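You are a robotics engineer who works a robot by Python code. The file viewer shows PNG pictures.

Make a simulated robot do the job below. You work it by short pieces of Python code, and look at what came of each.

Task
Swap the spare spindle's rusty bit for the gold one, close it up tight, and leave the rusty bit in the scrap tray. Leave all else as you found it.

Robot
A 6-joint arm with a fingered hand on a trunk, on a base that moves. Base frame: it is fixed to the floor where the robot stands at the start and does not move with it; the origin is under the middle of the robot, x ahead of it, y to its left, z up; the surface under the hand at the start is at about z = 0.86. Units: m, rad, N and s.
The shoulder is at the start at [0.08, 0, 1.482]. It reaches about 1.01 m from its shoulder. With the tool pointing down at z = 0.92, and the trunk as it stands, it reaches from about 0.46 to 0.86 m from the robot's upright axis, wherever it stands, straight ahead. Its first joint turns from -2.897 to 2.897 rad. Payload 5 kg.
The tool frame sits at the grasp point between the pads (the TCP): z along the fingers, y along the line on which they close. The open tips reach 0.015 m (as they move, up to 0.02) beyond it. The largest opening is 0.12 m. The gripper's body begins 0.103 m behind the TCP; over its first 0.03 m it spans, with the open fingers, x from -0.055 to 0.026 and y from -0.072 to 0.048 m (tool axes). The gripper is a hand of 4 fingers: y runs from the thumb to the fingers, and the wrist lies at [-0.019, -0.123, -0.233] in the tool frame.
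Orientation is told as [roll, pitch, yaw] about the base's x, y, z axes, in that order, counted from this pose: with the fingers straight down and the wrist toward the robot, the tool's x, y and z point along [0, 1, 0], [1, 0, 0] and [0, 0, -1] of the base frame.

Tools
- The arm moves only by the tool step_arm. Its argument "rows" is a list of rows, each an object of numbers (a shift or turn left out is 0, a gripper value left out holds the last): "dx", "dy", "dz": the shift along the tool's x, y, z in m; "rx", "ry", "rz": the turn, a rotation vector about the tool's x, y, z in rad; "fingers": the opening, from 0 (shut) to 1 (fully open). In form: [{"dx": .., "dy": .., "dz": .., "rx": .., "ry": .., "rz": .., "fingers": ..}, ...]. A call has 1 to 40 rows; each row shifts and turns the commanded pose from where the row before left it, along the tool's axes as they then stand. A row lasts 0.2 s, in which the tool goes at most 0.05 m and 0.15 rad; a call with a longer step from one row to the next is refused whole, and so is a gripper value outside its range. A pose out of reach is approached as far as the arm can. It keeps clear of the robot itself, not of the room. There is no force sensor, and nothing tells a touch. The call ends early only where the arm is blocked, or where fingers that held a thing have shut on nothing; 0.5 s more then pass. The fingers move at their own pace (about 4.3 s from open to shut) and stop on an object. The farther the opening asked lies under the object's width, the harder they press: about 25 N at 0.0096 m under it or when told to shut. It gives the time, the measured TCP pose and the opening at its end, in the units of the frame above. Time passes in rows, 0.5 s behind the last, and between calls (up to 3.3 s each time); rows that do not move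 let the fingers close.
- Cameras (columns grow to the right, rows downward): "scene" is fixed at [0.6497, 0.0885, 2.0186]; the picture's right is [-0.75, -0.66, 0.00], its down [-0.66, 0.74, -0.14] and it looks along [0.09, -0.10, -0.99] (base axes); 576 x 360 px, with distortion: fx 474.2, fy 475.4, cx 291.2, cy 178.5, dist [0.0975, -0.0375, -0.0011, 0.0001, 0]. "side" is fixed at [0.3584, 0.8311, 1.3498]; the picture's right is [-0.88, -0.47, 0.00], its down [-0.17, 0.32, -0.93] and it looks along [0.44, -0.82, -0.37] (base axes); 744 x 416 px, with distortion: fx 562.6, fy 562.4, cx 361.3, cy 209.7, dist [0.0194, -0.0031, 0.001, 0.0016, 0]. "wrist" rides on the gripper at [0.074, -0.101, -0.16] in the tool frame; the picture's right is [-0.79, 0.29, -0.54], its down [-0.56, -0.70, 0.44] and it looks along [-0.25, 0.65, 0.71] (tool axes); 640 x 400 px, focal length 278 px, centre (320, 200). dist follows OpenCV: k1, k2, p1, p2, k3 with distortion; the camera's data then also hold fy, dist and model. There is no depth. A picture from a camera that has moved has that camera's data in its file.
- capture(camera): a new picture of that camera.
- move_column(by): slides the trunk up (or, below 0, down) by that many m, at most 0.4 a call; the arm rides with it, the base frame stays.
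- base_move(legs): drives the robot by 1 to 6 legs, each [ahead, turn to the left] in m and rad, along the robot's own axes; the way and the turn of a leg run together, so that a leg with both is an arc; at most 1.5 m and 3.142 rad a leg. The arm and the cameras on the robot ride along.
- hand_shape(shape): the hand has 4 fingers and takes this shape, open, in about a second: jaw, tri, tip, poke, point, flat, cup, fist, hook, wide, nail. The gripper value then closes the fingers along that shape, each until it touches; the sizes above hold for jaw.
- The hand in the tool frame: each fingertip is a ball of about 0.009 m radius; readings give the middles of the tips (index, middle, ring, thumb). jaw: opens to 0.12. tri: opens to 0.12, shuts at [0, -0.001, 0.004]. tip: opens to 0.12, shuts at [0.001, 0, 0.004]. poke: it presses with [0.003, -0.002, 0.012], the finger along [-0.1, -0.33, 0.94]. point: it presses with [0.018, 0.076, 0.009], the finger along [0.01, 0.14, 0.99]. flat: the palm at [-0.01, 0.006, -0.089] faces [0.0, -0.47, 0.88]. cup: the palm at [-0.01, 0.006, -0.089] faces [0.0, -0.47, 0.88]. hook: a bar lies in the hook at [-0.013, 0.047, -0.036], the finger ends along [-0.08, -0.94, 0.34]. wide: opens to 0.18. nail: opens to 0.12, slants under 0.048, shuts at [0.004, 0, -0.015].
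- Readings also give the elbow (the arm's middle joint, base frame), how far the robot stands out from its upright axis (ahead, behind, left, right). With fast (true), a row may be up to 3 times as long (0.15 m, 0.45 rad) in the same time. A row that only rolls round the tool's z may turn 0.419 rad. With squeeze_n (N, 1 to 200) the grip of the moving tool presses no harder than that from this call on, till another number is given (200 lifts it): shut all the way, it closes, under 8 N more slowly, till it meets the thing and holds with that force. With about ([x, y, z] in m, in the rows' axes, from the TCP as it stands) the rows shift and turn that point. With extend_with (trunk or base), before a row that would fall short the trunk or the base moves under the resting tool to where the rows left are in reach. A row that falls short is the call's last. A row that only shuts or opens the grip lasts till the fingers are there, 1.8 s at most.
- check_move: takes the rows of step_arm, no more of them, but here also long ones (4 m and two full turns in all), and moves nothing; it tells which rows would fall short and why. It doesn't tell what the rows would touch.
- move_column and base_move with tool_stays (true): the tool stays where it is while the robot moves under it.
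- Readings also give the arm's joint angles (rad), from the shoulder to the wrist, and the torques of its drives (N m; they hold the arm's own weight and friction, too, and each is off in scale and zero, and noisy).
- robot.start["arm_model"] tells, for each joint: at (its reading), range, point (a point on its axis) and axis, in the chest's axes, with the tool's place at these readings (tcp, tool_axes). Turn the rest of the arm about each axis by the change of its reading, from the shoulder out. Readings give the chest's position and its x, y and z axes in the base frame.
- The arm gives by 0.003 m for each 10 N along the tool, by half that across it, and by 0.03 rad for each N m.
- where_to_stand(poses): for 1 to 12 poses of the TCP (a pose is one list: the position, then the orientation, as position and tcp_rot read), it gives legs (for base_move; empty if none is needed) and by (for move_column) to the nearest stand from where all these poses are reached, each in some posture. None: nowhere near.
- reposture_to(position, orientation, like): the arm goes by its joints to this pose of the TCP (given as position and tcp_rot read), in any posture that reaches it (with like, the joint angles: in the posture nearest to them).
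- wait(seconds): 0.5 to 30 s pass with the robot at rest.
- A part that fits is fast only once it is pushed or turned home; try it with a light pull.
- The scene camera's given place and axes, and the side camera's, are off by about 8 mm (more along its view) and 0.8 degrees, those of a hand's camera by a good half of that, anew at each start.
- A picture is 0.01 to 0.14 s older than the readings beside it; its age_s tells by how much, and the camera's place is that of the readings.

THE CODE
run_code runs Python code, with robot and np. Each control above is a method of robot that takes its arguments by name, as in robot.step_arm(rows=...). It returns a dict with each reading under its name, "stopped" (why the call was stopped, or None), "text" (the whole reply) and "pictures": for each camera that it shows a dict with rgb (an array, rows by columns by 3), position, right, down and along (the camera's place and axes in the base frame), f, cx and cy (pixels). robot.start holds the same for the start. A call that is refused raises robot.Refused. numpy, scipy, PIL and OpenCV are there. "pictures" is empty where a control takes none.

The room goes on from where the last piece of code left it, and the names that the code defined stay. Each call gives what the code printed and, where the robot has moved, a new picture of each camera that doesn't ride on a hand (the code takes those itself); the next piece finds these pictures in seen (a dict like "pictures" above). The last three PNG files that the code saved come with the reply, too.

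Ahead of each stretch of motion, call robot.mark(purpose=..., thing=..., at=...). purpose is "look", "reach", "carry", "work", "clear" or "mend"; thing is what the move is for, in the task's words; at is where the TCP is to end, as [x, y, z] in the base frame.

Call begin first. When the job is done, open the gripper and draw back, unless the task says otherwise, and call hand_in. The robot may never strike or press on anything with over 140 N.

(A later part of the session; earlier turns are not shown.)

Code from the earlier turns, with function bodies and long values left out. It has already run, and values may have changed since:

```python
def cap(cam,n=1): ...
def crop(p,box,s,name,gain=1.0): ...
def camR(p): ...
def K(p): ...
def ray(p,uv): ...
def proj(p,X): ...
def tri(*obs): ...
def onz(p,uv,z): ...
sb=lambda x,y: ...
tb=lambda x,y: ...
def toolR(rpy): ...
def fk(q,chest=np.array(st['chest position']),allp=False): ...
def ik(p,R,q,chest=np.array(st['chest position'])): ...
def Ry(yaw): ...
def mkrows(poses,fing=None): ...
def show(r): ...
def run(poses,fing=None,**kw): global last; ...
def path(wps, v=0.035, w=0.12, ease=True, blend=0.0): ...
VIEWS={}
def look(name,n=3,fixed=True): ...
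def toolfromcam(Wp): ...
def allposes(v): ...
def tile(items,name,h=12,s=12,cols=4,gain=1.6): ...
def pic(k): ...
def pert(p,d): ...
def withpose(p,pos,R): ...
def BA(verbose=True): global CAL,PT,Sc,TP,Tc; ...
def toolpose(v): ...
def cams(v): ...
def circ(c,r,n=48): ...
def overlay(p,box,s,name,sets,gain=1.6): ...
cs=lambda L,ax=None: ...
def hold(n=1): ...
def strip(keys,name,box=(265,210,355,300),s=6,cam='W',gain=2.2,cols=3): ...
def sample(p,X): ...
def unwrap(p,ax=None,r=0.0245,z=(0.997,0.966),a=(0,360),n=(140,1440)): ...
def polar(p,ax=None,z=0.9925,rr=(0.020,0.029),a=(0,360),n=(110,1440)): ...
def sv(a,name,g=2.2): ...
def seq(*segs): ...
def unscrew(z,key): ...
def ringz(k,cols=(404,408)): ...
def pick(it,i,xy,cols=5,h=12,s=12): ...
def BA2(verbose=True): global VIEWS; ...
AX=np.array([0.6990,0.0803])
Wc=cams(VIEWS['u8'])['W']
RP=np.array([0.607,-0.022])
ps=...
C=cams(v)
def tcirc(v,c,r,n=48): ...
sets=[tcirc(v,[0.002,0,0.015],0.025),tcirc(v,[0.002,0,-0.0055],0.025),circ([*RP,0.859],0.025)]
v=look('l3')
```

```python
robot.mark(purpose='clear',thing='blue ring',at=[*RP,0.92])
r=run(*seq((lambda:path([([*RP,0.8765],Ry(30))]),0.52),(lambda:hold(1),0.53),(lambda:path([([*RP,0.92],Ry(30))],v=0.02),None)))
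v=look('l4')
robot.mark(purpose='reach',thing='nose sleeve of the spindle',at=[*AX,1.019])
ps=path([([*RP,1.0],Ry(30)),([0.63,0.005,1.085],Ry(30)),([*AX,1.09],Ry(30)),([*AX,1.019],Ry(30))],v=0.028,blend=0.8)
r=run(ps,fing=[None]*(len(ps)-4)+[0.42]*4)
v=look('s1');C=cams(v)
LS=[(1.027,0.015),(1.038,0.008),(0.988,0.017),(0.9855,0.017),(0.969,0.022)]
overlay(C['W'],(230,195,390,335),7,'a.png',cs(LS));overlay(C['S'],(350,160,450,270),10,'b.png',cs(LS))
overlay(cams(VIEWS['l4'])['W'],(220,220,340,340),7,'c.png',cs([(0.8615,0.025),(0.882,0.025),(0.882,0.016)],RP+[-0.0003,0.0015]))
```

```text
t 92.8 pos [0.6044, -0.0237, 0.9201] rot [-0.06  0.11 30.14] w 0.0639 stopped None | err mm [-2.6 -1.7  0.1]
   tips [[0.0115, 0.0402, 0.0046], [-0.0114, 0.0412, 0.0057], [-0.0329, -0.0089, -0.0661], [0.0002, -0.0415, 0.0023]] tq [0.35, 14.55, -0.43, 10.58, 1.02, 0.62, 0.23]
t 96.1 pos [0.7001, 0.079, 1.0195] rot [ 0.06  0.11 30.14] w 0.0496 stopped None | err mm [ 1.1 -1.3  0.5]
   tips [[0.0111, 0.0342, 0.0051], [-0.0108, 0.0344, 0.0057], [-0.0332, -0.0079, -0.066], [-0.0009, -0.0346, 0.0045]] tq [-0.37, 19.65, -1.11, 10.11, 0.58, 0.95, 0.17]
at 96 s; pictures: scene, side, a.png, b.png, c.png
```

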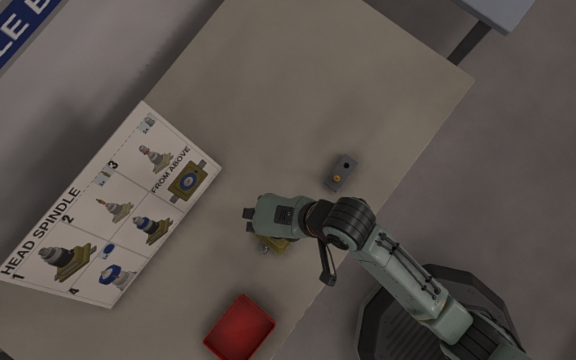

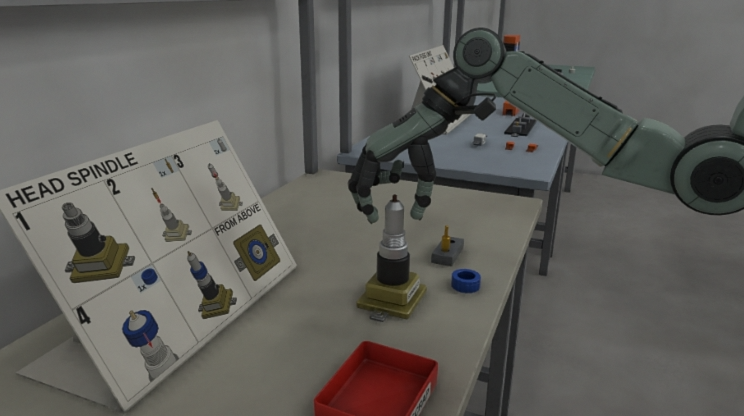

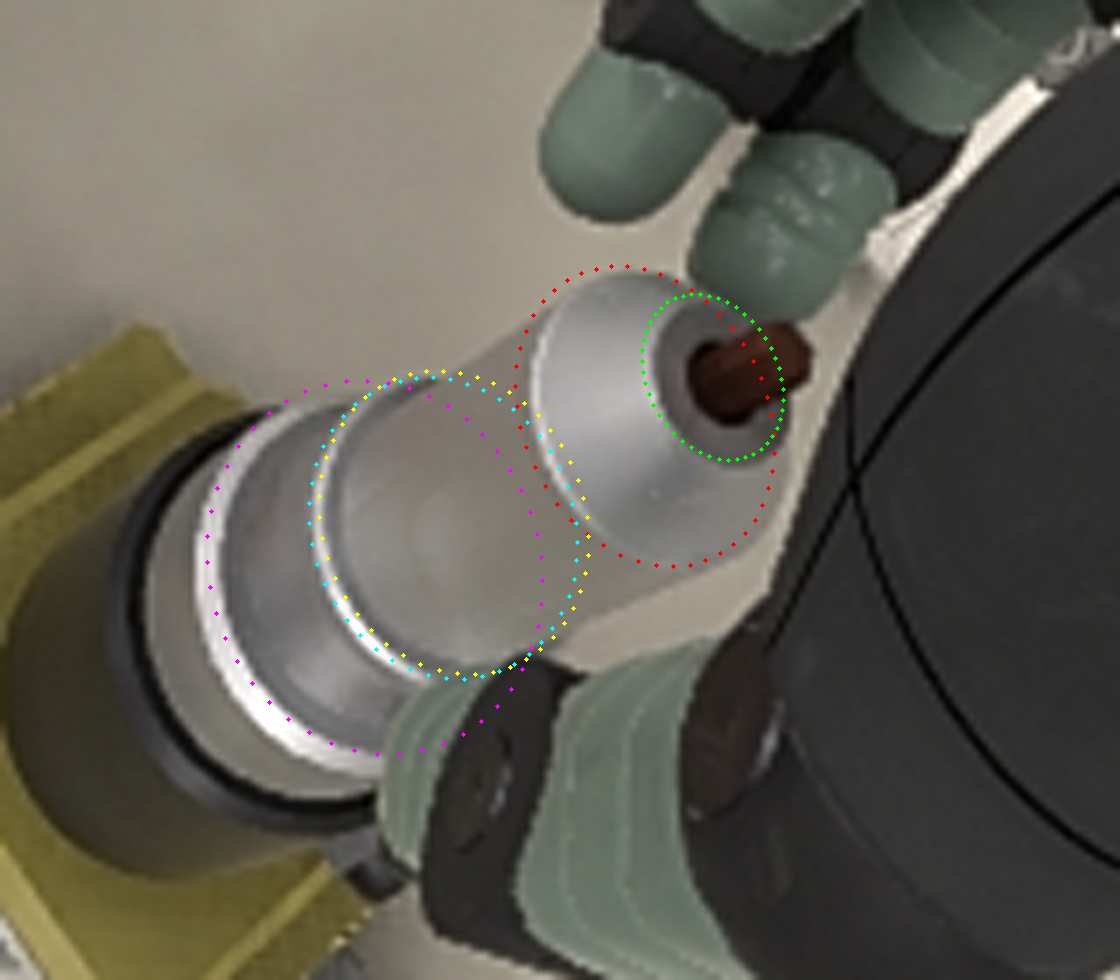

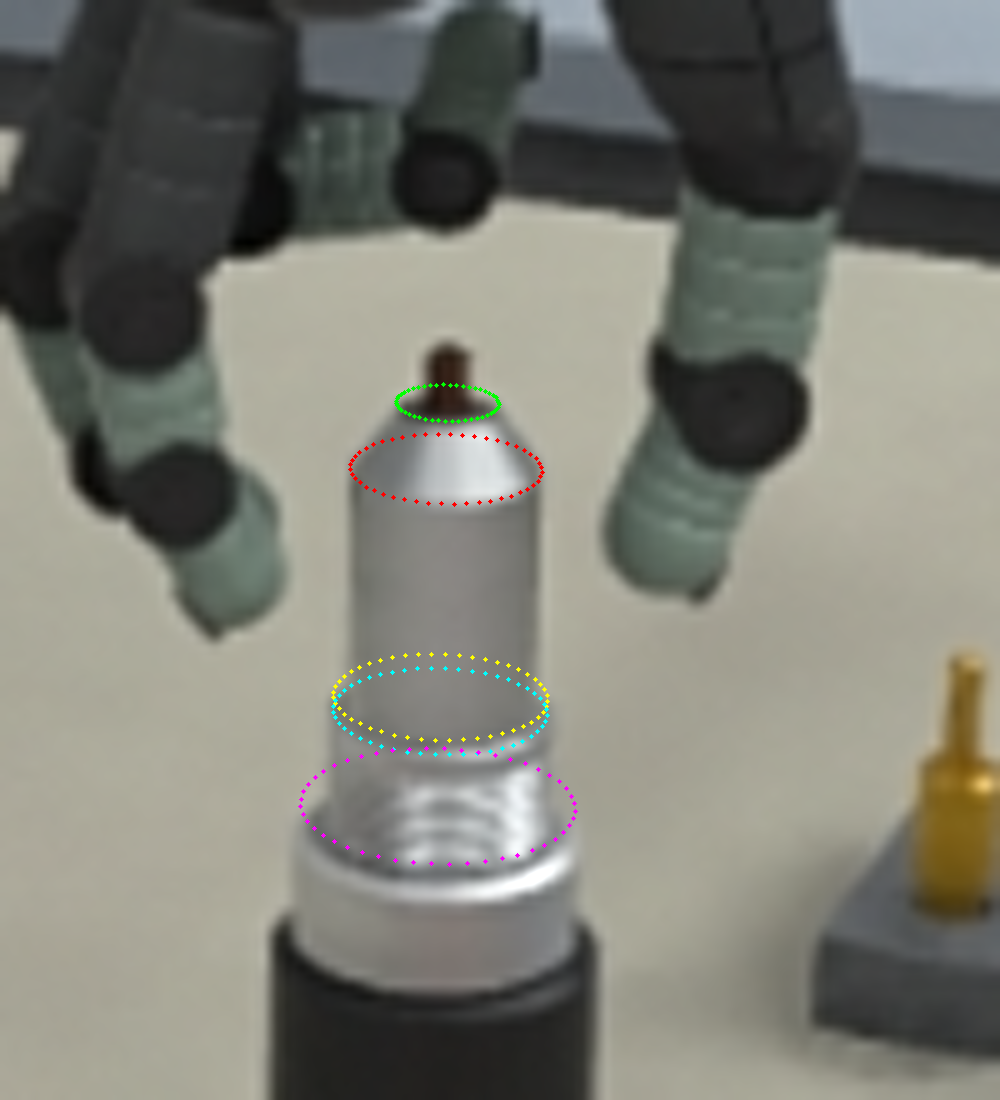

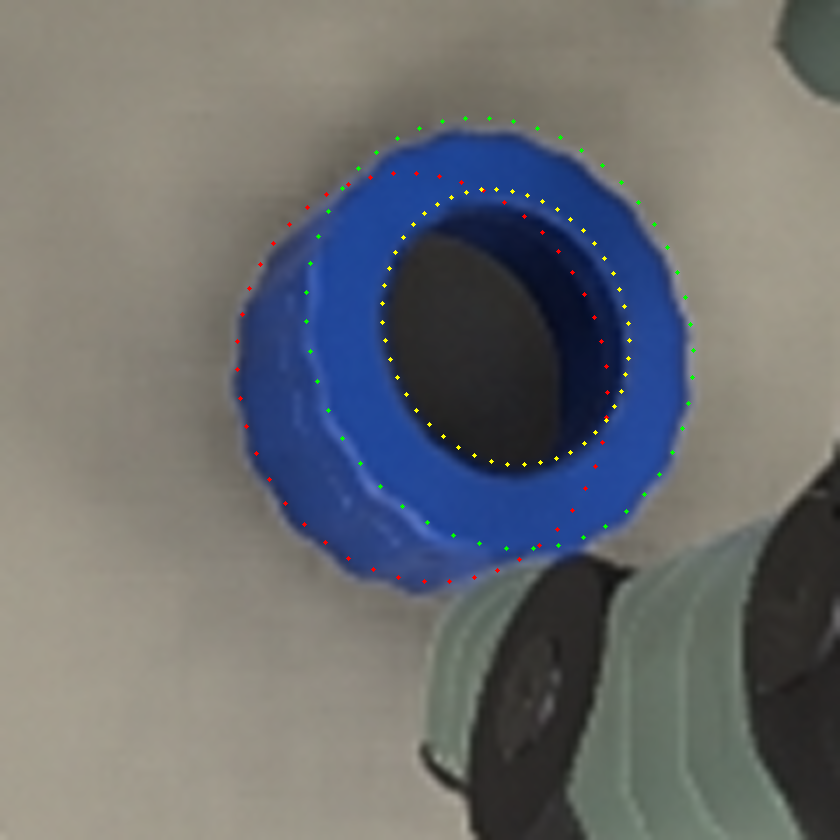

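```python
r=run(hold(1),fing=0.0,squeeze_n=12)
v=look('s2');strip(['s1','s2'],'b.png',box=(360,170,430,265),s=10,cam='S',gain=1.7);strip(['s1','s2'],'c.png',box=(240,200,370,330),s=6,gain=1.8)
```

```text
t 98.0 pos [0.6999, 0.0787, 1.0193] rot [ 0.06  0.11 30.14] w 0.0234 stopped None | err mm [ 0.9 -1.6  0.3]
   tips [[0.0118, 0.0207, 0.0053], [-0.0114, 0.0191, 0.0044], [-0.0336, -0.0081, -0.0708], [0.0005, -0.0209, 0.0031]] tq [-0.03, 21.25, -0.8, 10.5, 0.8, 1.01, 0.21]
at 98 s; pictures: scene, side, b.png, c.png
```

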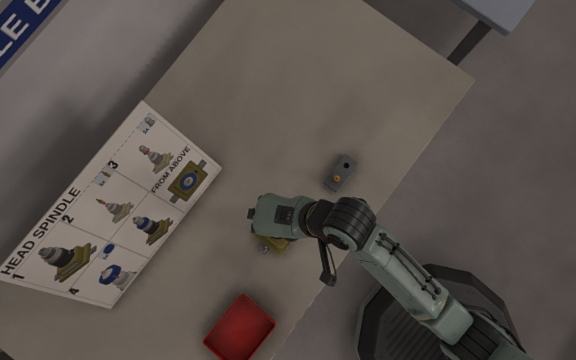

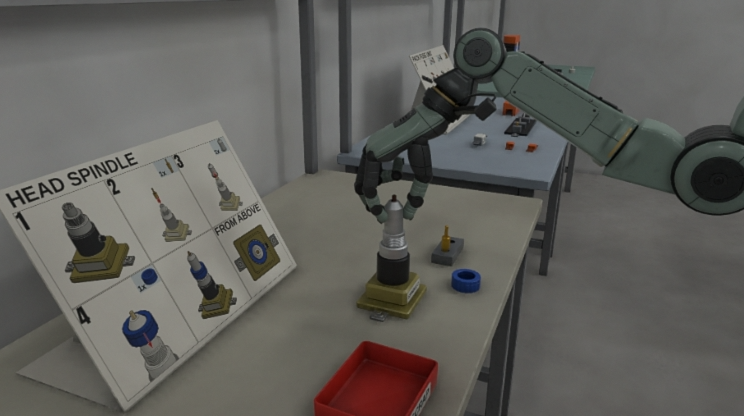

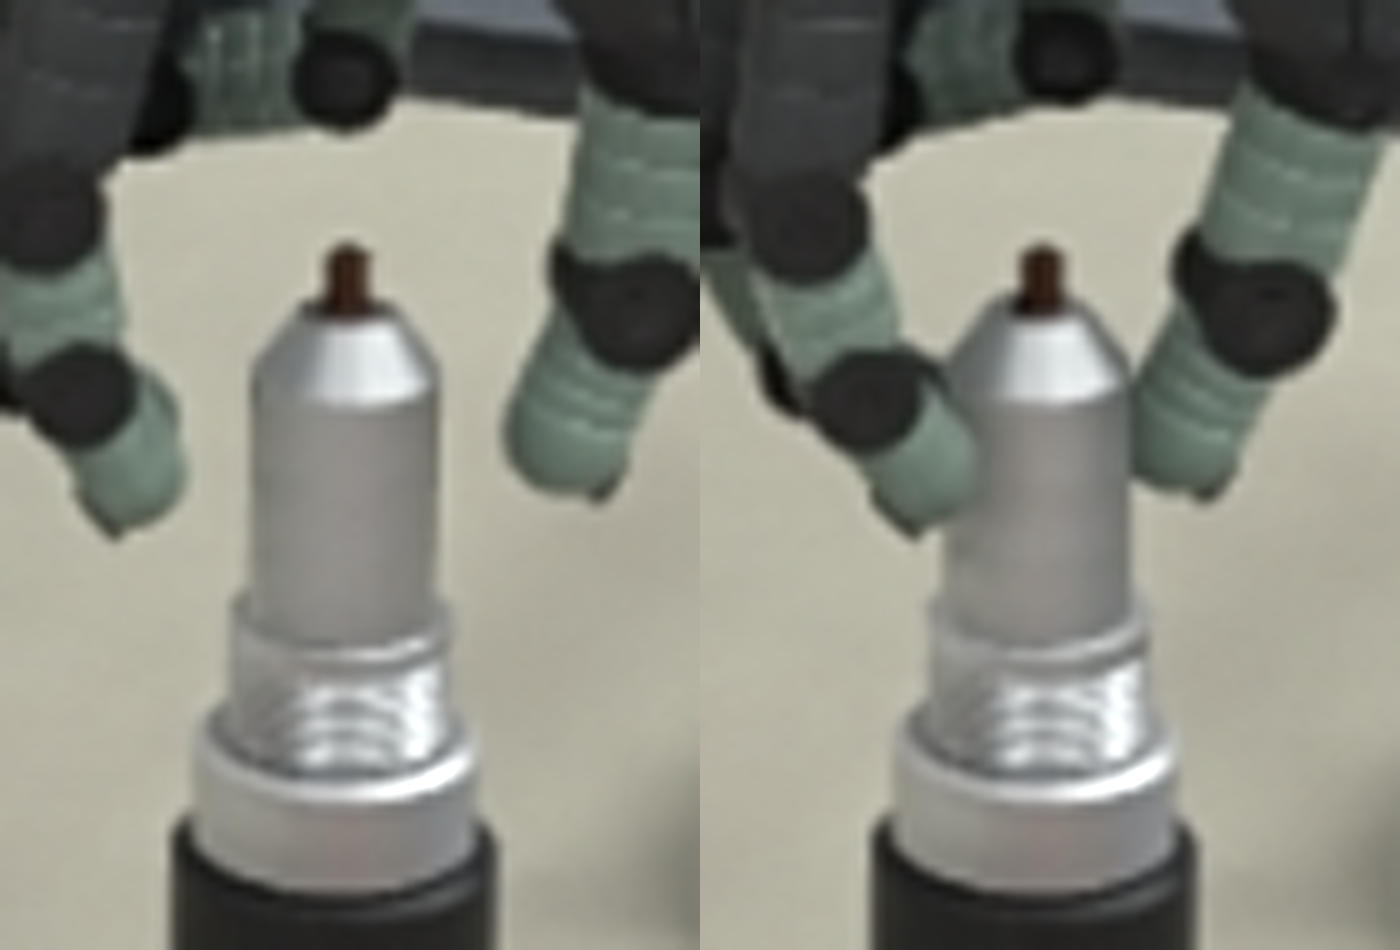

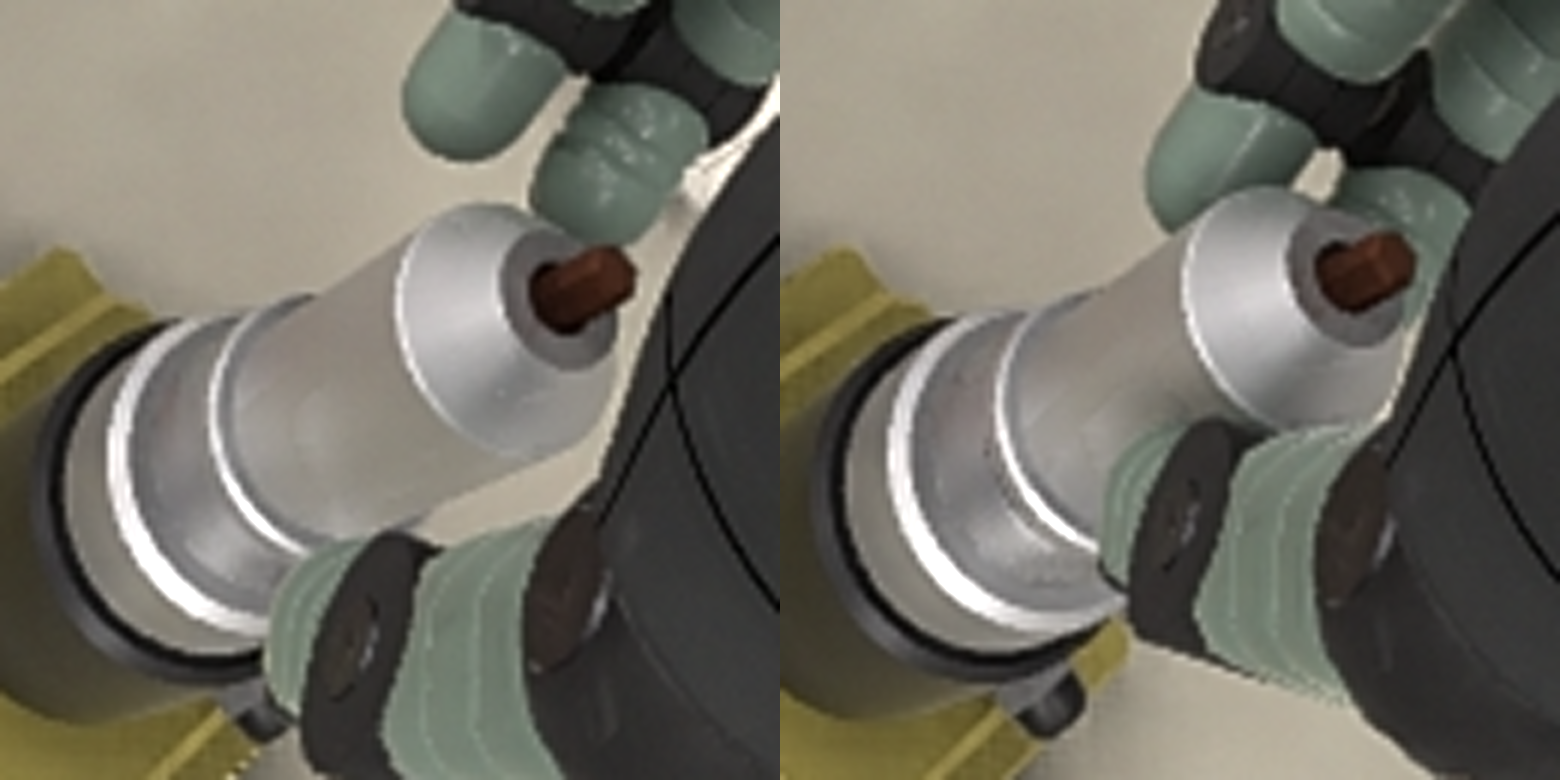

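```python
SP=np.array([0.605,0.165])
robot.mark(purpose='carry',thing='nose sleeve: lift off and stand on the bench',at=[*SP,0.896])
r=run(path([([0.6993,0.0798,1.025],Ry(30)),([0.6993,0.0798,1.098],Ry(30))],v=0.011))
v=look('s3',n=6);C=cams(v)
crop(C['S'],(350,125,450,270),8,'b.png',1.7);crop(C['W'],(220,200,370,340),7,'c.png',1.7)
```

```text
t 100.1 pos [0.6979, 0.0817, 1.0972] rot [-0.06  0.11 30.14] w 0.0227 stopped None | err mm [-1.4  1.9 -0.8]
   tips [[0.0118, 0.0207, 0.0053], [-0.0114, 0.0191, 0.0044], [-0.0333, -0.0053, -0.077], [0.0005, -0.0209, 0.0031]] tq [-0.08, 21.39, -0.72, 9.61, 0.59, 0.98, 0.24]
at 100 s; pictures: scene, side, b.png, c.png
```

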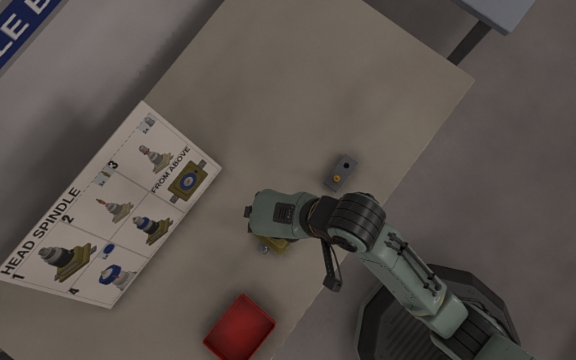

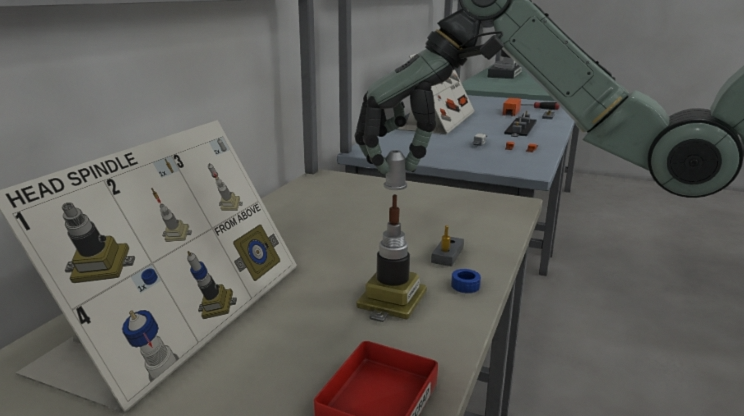

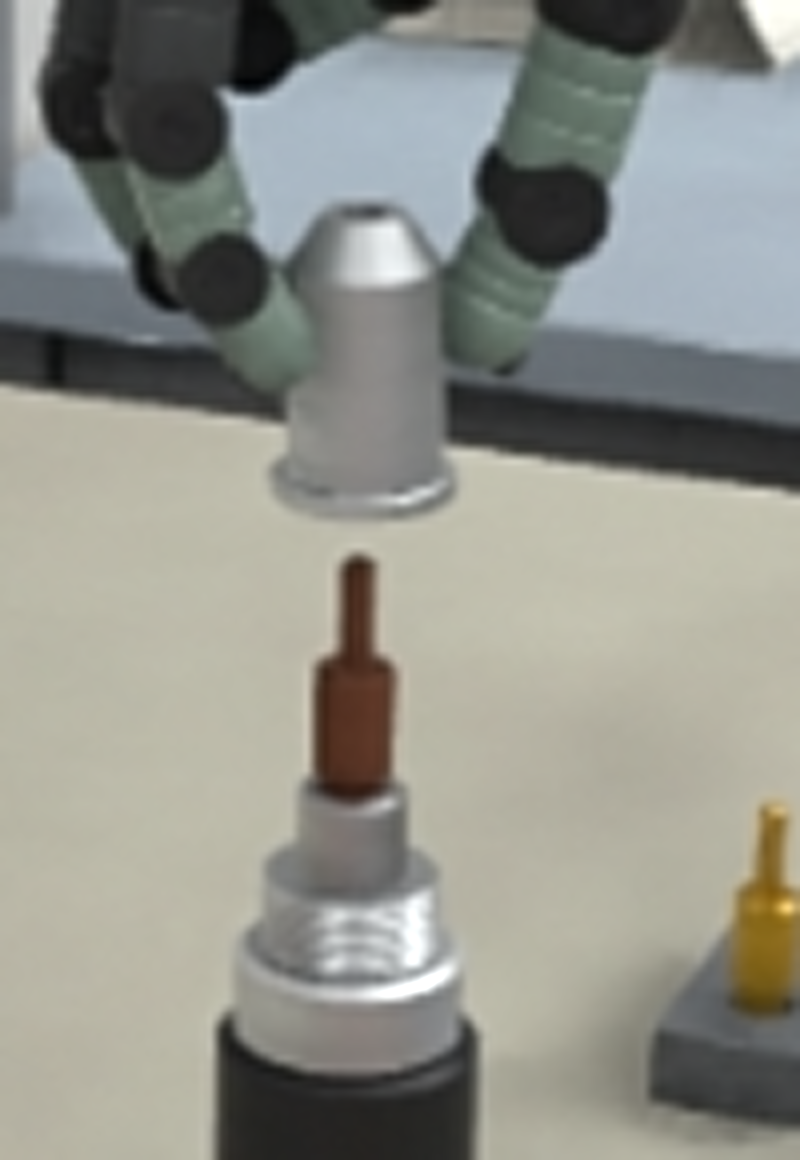

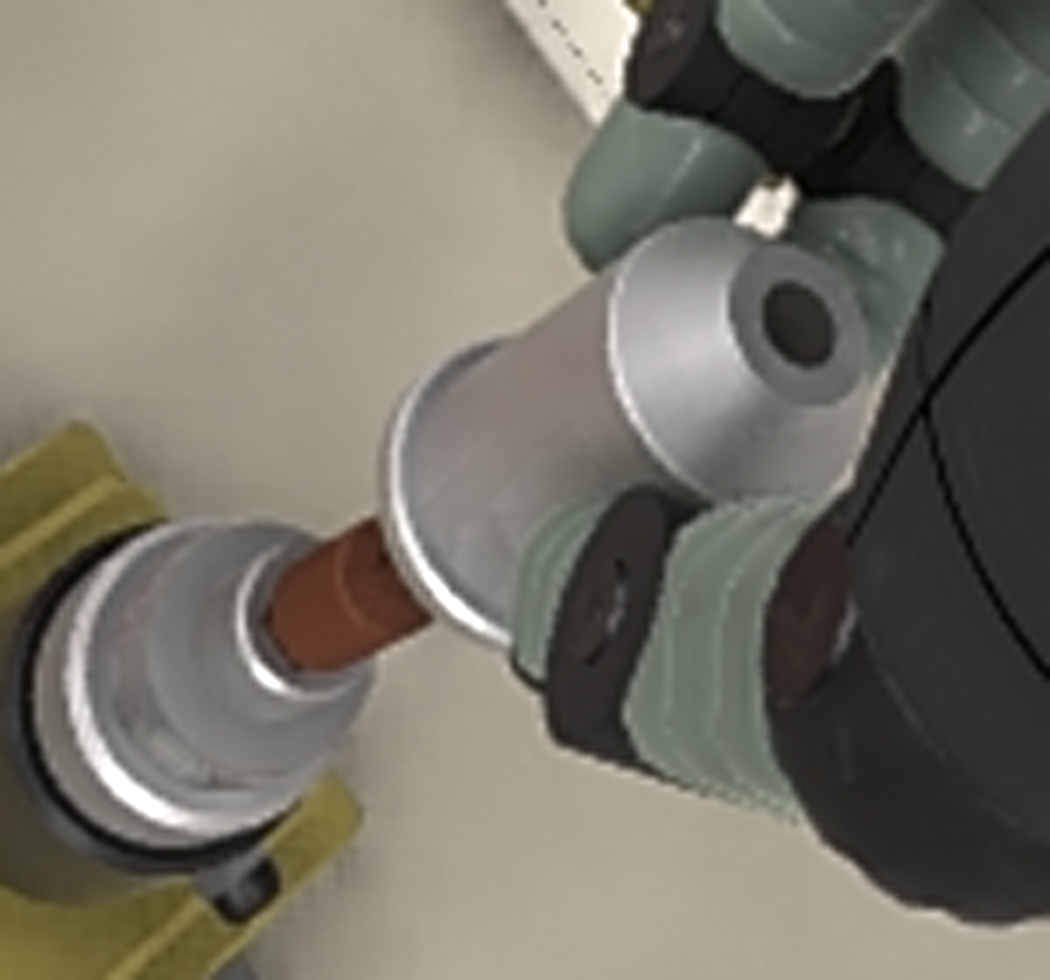

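```python
SP=np.array([0.600,0.170])
robot.mark(purpose='carry',thing='nose sleeve: stand on the bench',at=[*SP,0.896])
r=run(*seq((lambda:path([([0.615,0.158,1.098],Ry(30)),([*SP,1.03],Ry(30)),([*SP,0.908],Ry(30))],v=0.027,blend=0.8),None),(lambda:path([([*SP,0.8945],Ry(30))],v=0.005,ease=False),None)))
v=look('s4');C=cams(v)
LS2=[(0.8615,0.0175),(0.8615+0.043,0.015),(0.8615+0.054,0.008)]
overlay(C['S'],(400,260,520,370),9,'b.png',cs(LS2,SP));overlay(C['W'],(240,200,370,330),7,'c.png',cs(LS2,SP))
```

```text
t 103.6 pos [0.5994, 0.1715, 0.8966] rot [-0.06  0.   30.14] w 0.0236 stopped None | err mm [-0.6  1.5  2.1]
   tips [[0.0106, 0.0191, 0.004], [-0.0118, 0.0182, 0.0041], [-0.0333, -0.0053, -0.077], [-0.0001, -0.022, 0.0035]] tq [0.13, 13.06, -0.88, 8.75, 0.42, 0.74, 0.22]
at 104 s; pictures: scene, side, b.png, c.png
```

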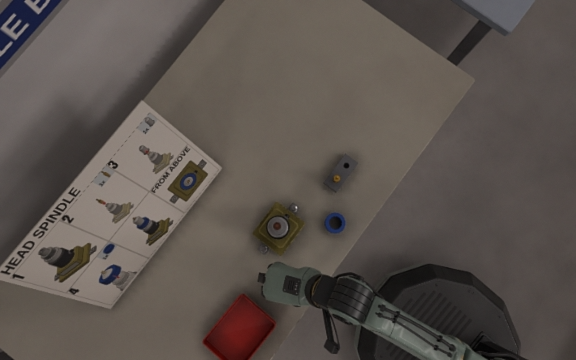

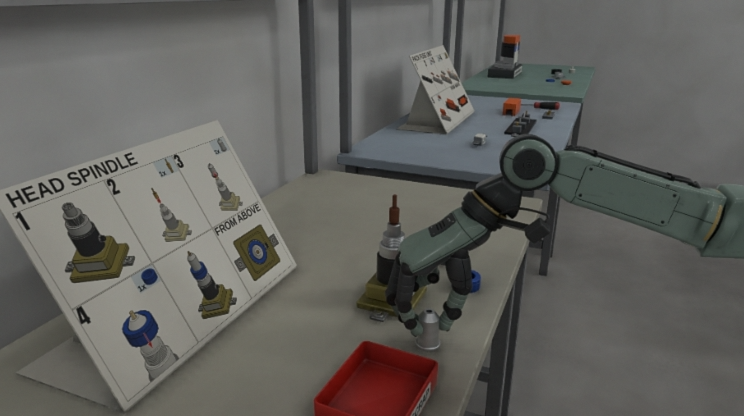

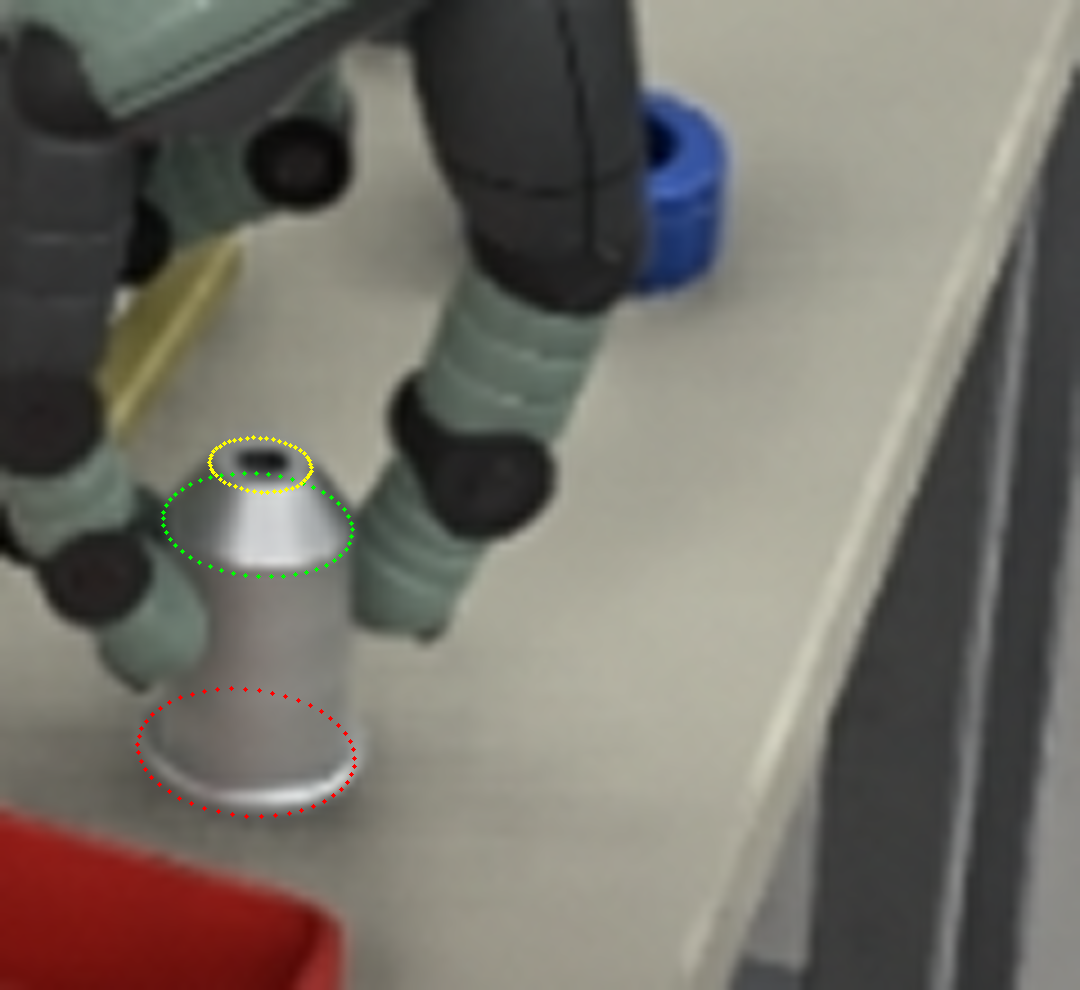

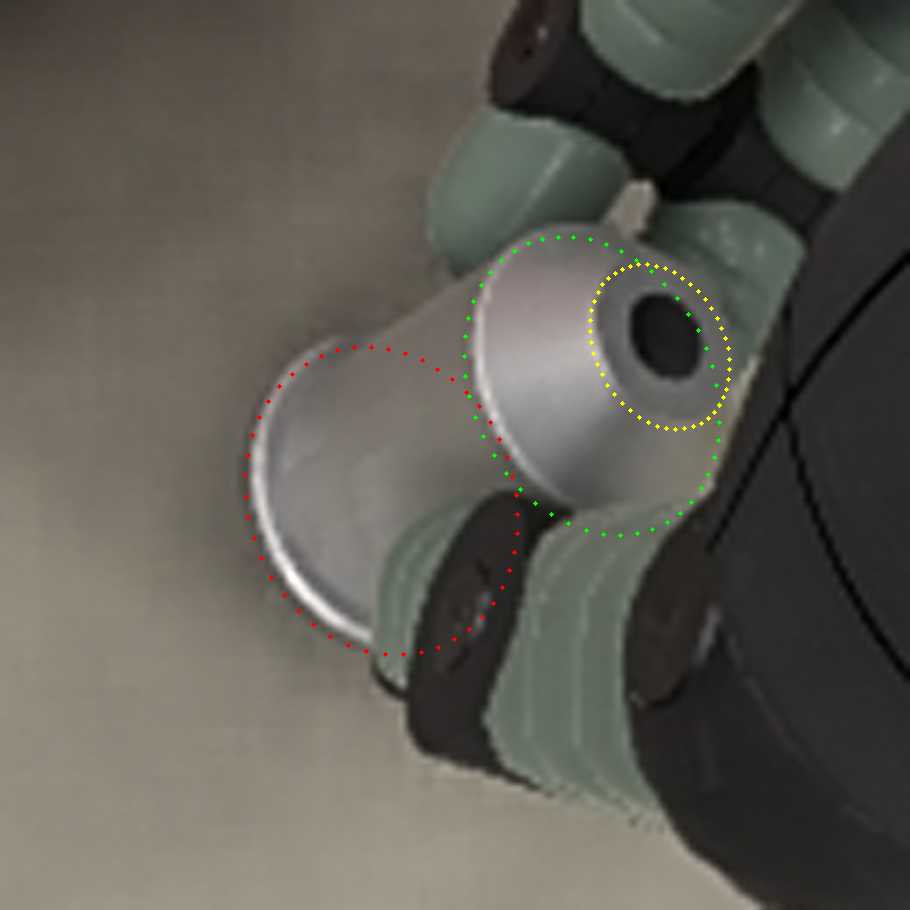

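```python
robot.mark(purpose='clear',thing='nose sleeve',at=[*SP,0.95])
r=run(*seq((lambda:hold(1),0.38),(lambda:path([([*SP,0.95],Ry(30))],v=0.02),None)))
v=look('s5');C=cams(v)
overlay(C['W'],(220,230,330,340),8,'a.png',cs(LS2,SP))
yh=Ry(30)[:2,1];xh=Ry(30)[:2,0]
G=AX-0.002*yh
robot.mark(purpose='reach',thing='rusty bit',at=[*G,1.018])
ps=path([([*SP,1.02],Ry(30)),([0.62,0.15,1.085],Ry(30)),([*G,1.088],Ry(30)),([*G,1.018],Ry(30))],v=0.028,blend=0.8)
r=run(ps,fing=0.28)
v=look('r1',n=6);C=cams(v)
LB=[(1.0464,0.0035),(1.0245,0.0078),(0.999,0.0078),(0.999,0.0105),(0.984,0.017)]
overlay(C['W'],(240,200,370,330),8,'c.png',cs(LB));overlay(C['S'],(360,175,435,260),12,'b.png',cs(LB))
```

```text
t 106.2 pos [0.5976, 0.1711, 0.9507] rot [-0.06  0.11 30.14] w 0.0462 stopped None | err mm [-2.4  1.1  0.7]
   tips [[0.0112, 0.0305, 0.0046], [-0.0109, 0.0323, 0.0051], [-0.0327, -0.0091, -0.0656], [-0.0002, -0.0331, 0.0033]] tq [0.54, 15.29, -0.75, 10.95, 0.57, 0.95, 0.15]
t 109.3 pos [0.6951, 0.0805, 1.017] rot [ 0.06  0.17 30.14] w 0.0334 stopped None | err mm [-2.2  1.2 -1. ]
   tips [[0.0115, 0.0257, 0.0042], [-0.011, 0.0254, 0.0054], [-0.0338, -0.0092, -0.0643], [-0.0012, -0.0268, 0.0038]] tq [0.29, 19.55, -1.39, 10.14, 0.6, 0.95, 0.29]
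at 109 s; pictures: scene, side, a.png, c.png, b.png
```

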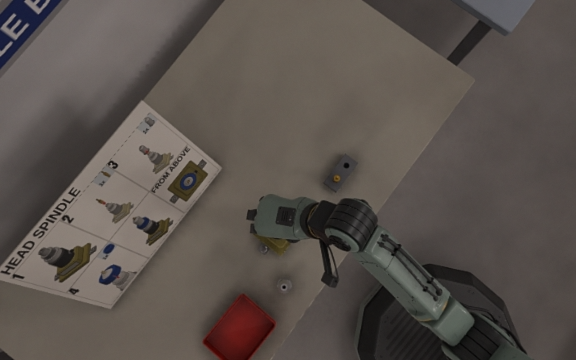

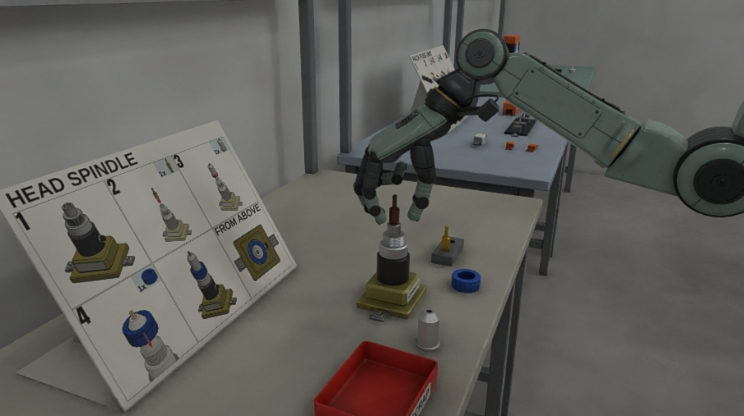

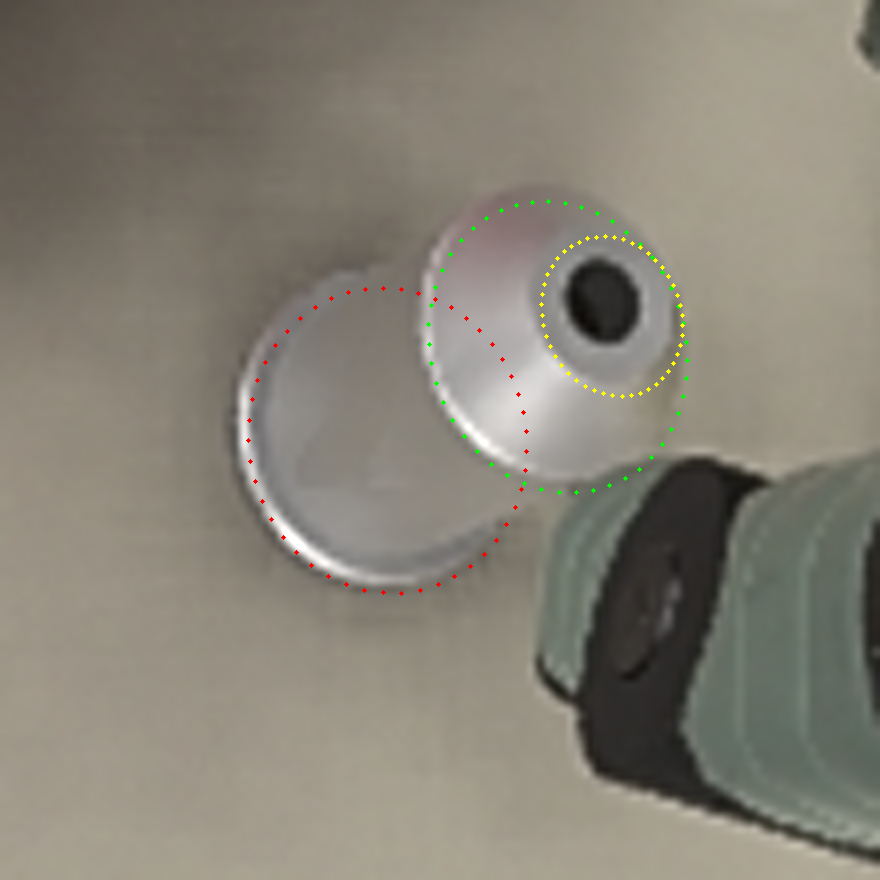

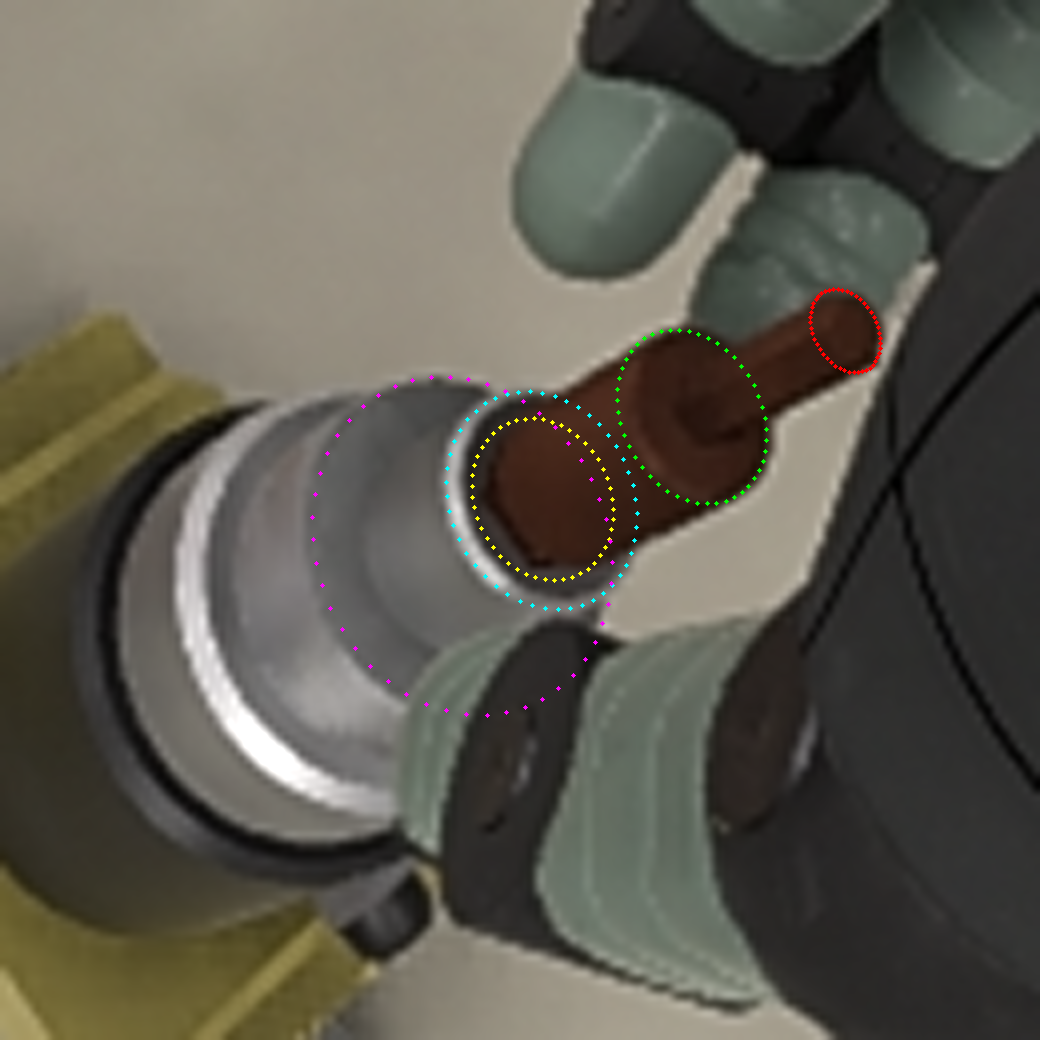

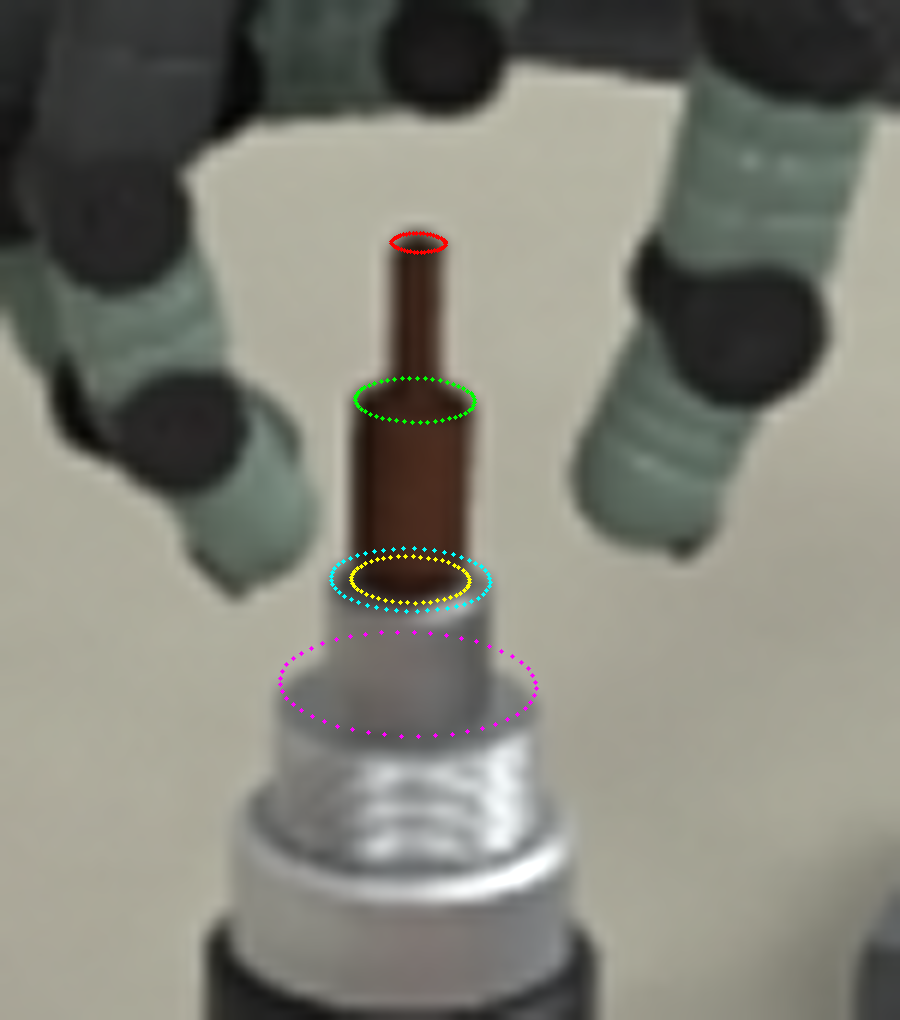

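```python
r=run(*seq((lambda:path([([G[0]+0.001,G[1]-0.0005,1.018],Ry(30))]),0.2),(lambda:hold(1),0.0)),squeeze_n=12)
v=look('r2',n=5);strip(['r1','r2'],'b.png',box=(360,170,430,265),s=10,cam='S',gain=1.7);strip(['r1','r2'],'c.png',box=(250,210,360,320),s=7,gain=1.9)
```

```text
t 111.1 pos [0.697, 0.0794, 1.0176] rot [ 0.06  0.11 30.14] w 0.0056 stopped None | err mm [-1.3  0.6 -0.4]
   tips [[0.0113, 0.0118, 0.0054], [-0.0106, 0.0139, 0.0048], [-0.0333, -0.0075, -0.0709], [0.0, -0.0117, 0.0036]] tq [0.55, 19.75, -0.44, 10.83, 0.83, 1.05, 0.23]
at 111 s; pictures: scene, side, b.png, c.png
```

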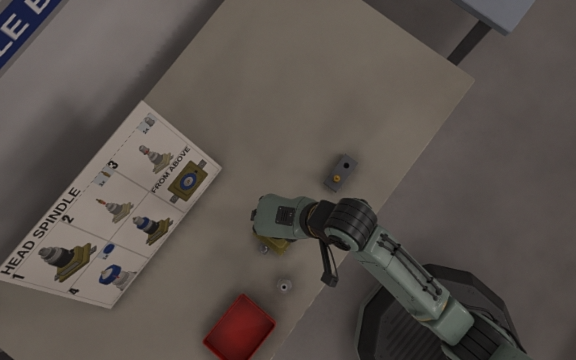

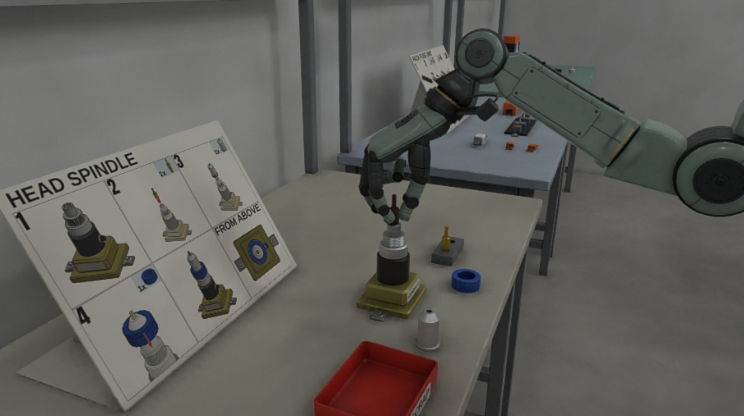

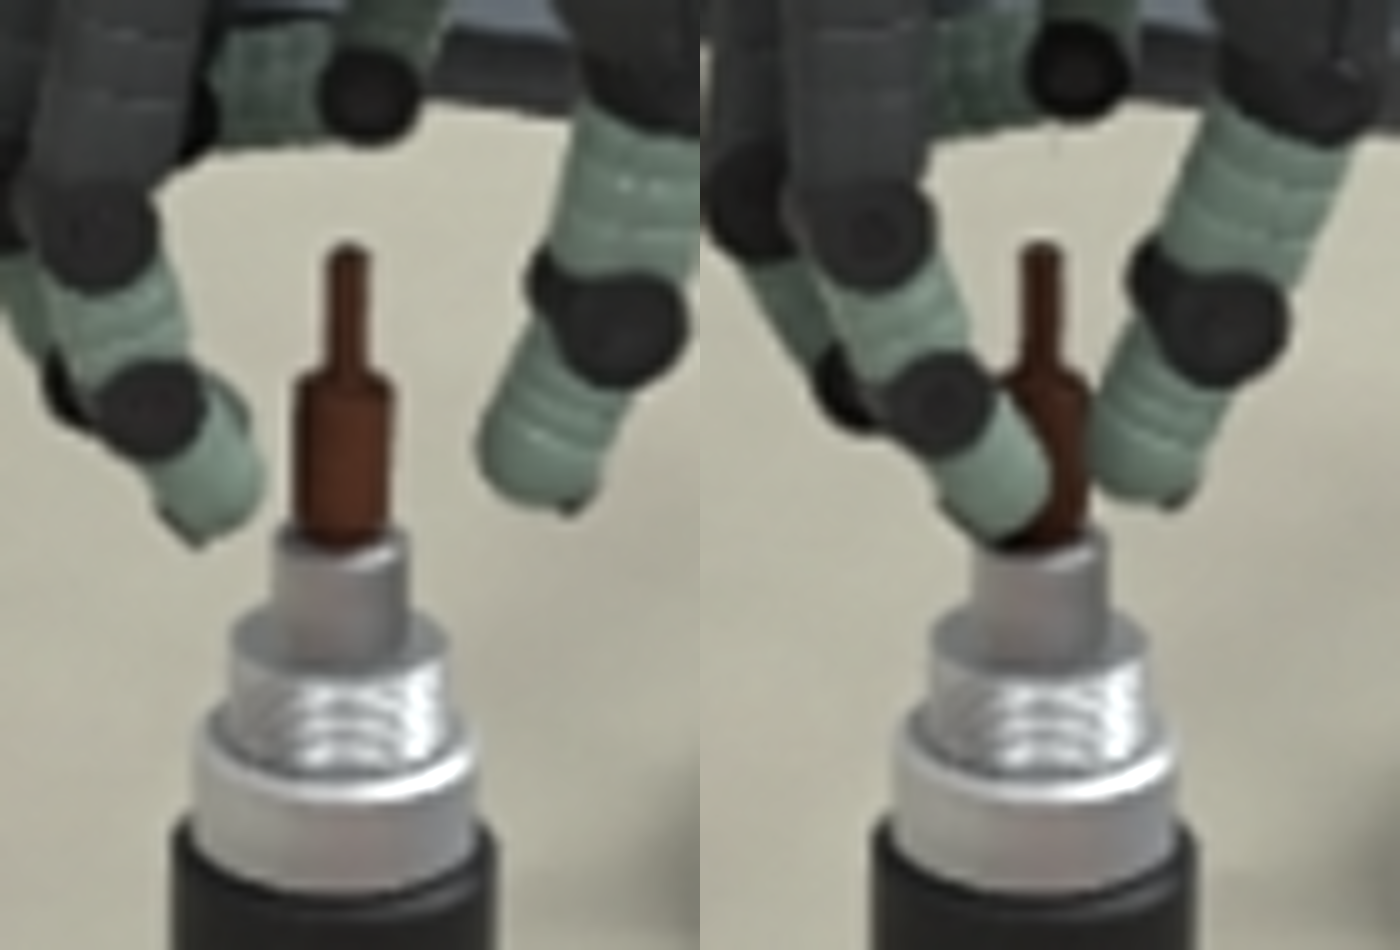

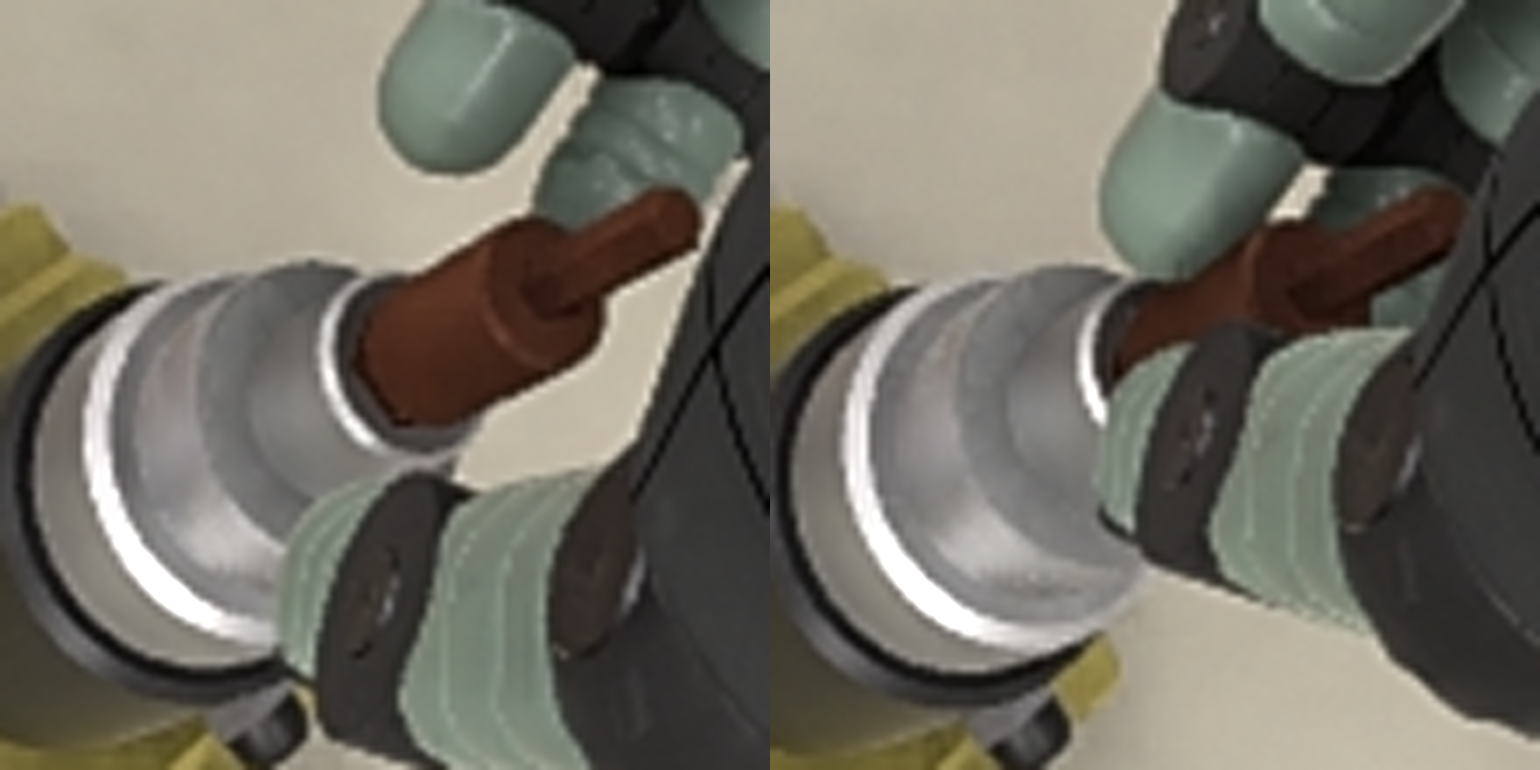

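```python
robot.mark(purpose='work',thing='rusty bit: pull out of the spindle',at=[*G,1.056])
r=run(path([([G[0]+0.0005,G[1]-0.0003,1.056],Ry(30))],v=0.007))
v=look('r3',n=6);C=cams(v)
crop(C['S'],(360,155,435,260),11,'b.png',1.7);crop(C['W'],(230,210,360,330),8,'c.png',1.9)
```

```text
t 113.0 pos [0.695, 0.0778, 1.0573] rot [ 0.06  0.11 30.14] w 0.0053 stopped None | err mm [-2.8 -1.2  1.3]
   tips [[0.011, 0.0117, 0.0054], [-0.0118, 0.0125, 0.0036], [-0.0337, -0.0049, -0.0772], [-0.0004, -0.012, 0.0031]] tq [-0.23, 20.73, -0.83, 10.68, 0.57, 0.95, 0.31]
at 113 s; pictures: scene, side, b.png, c.png
```

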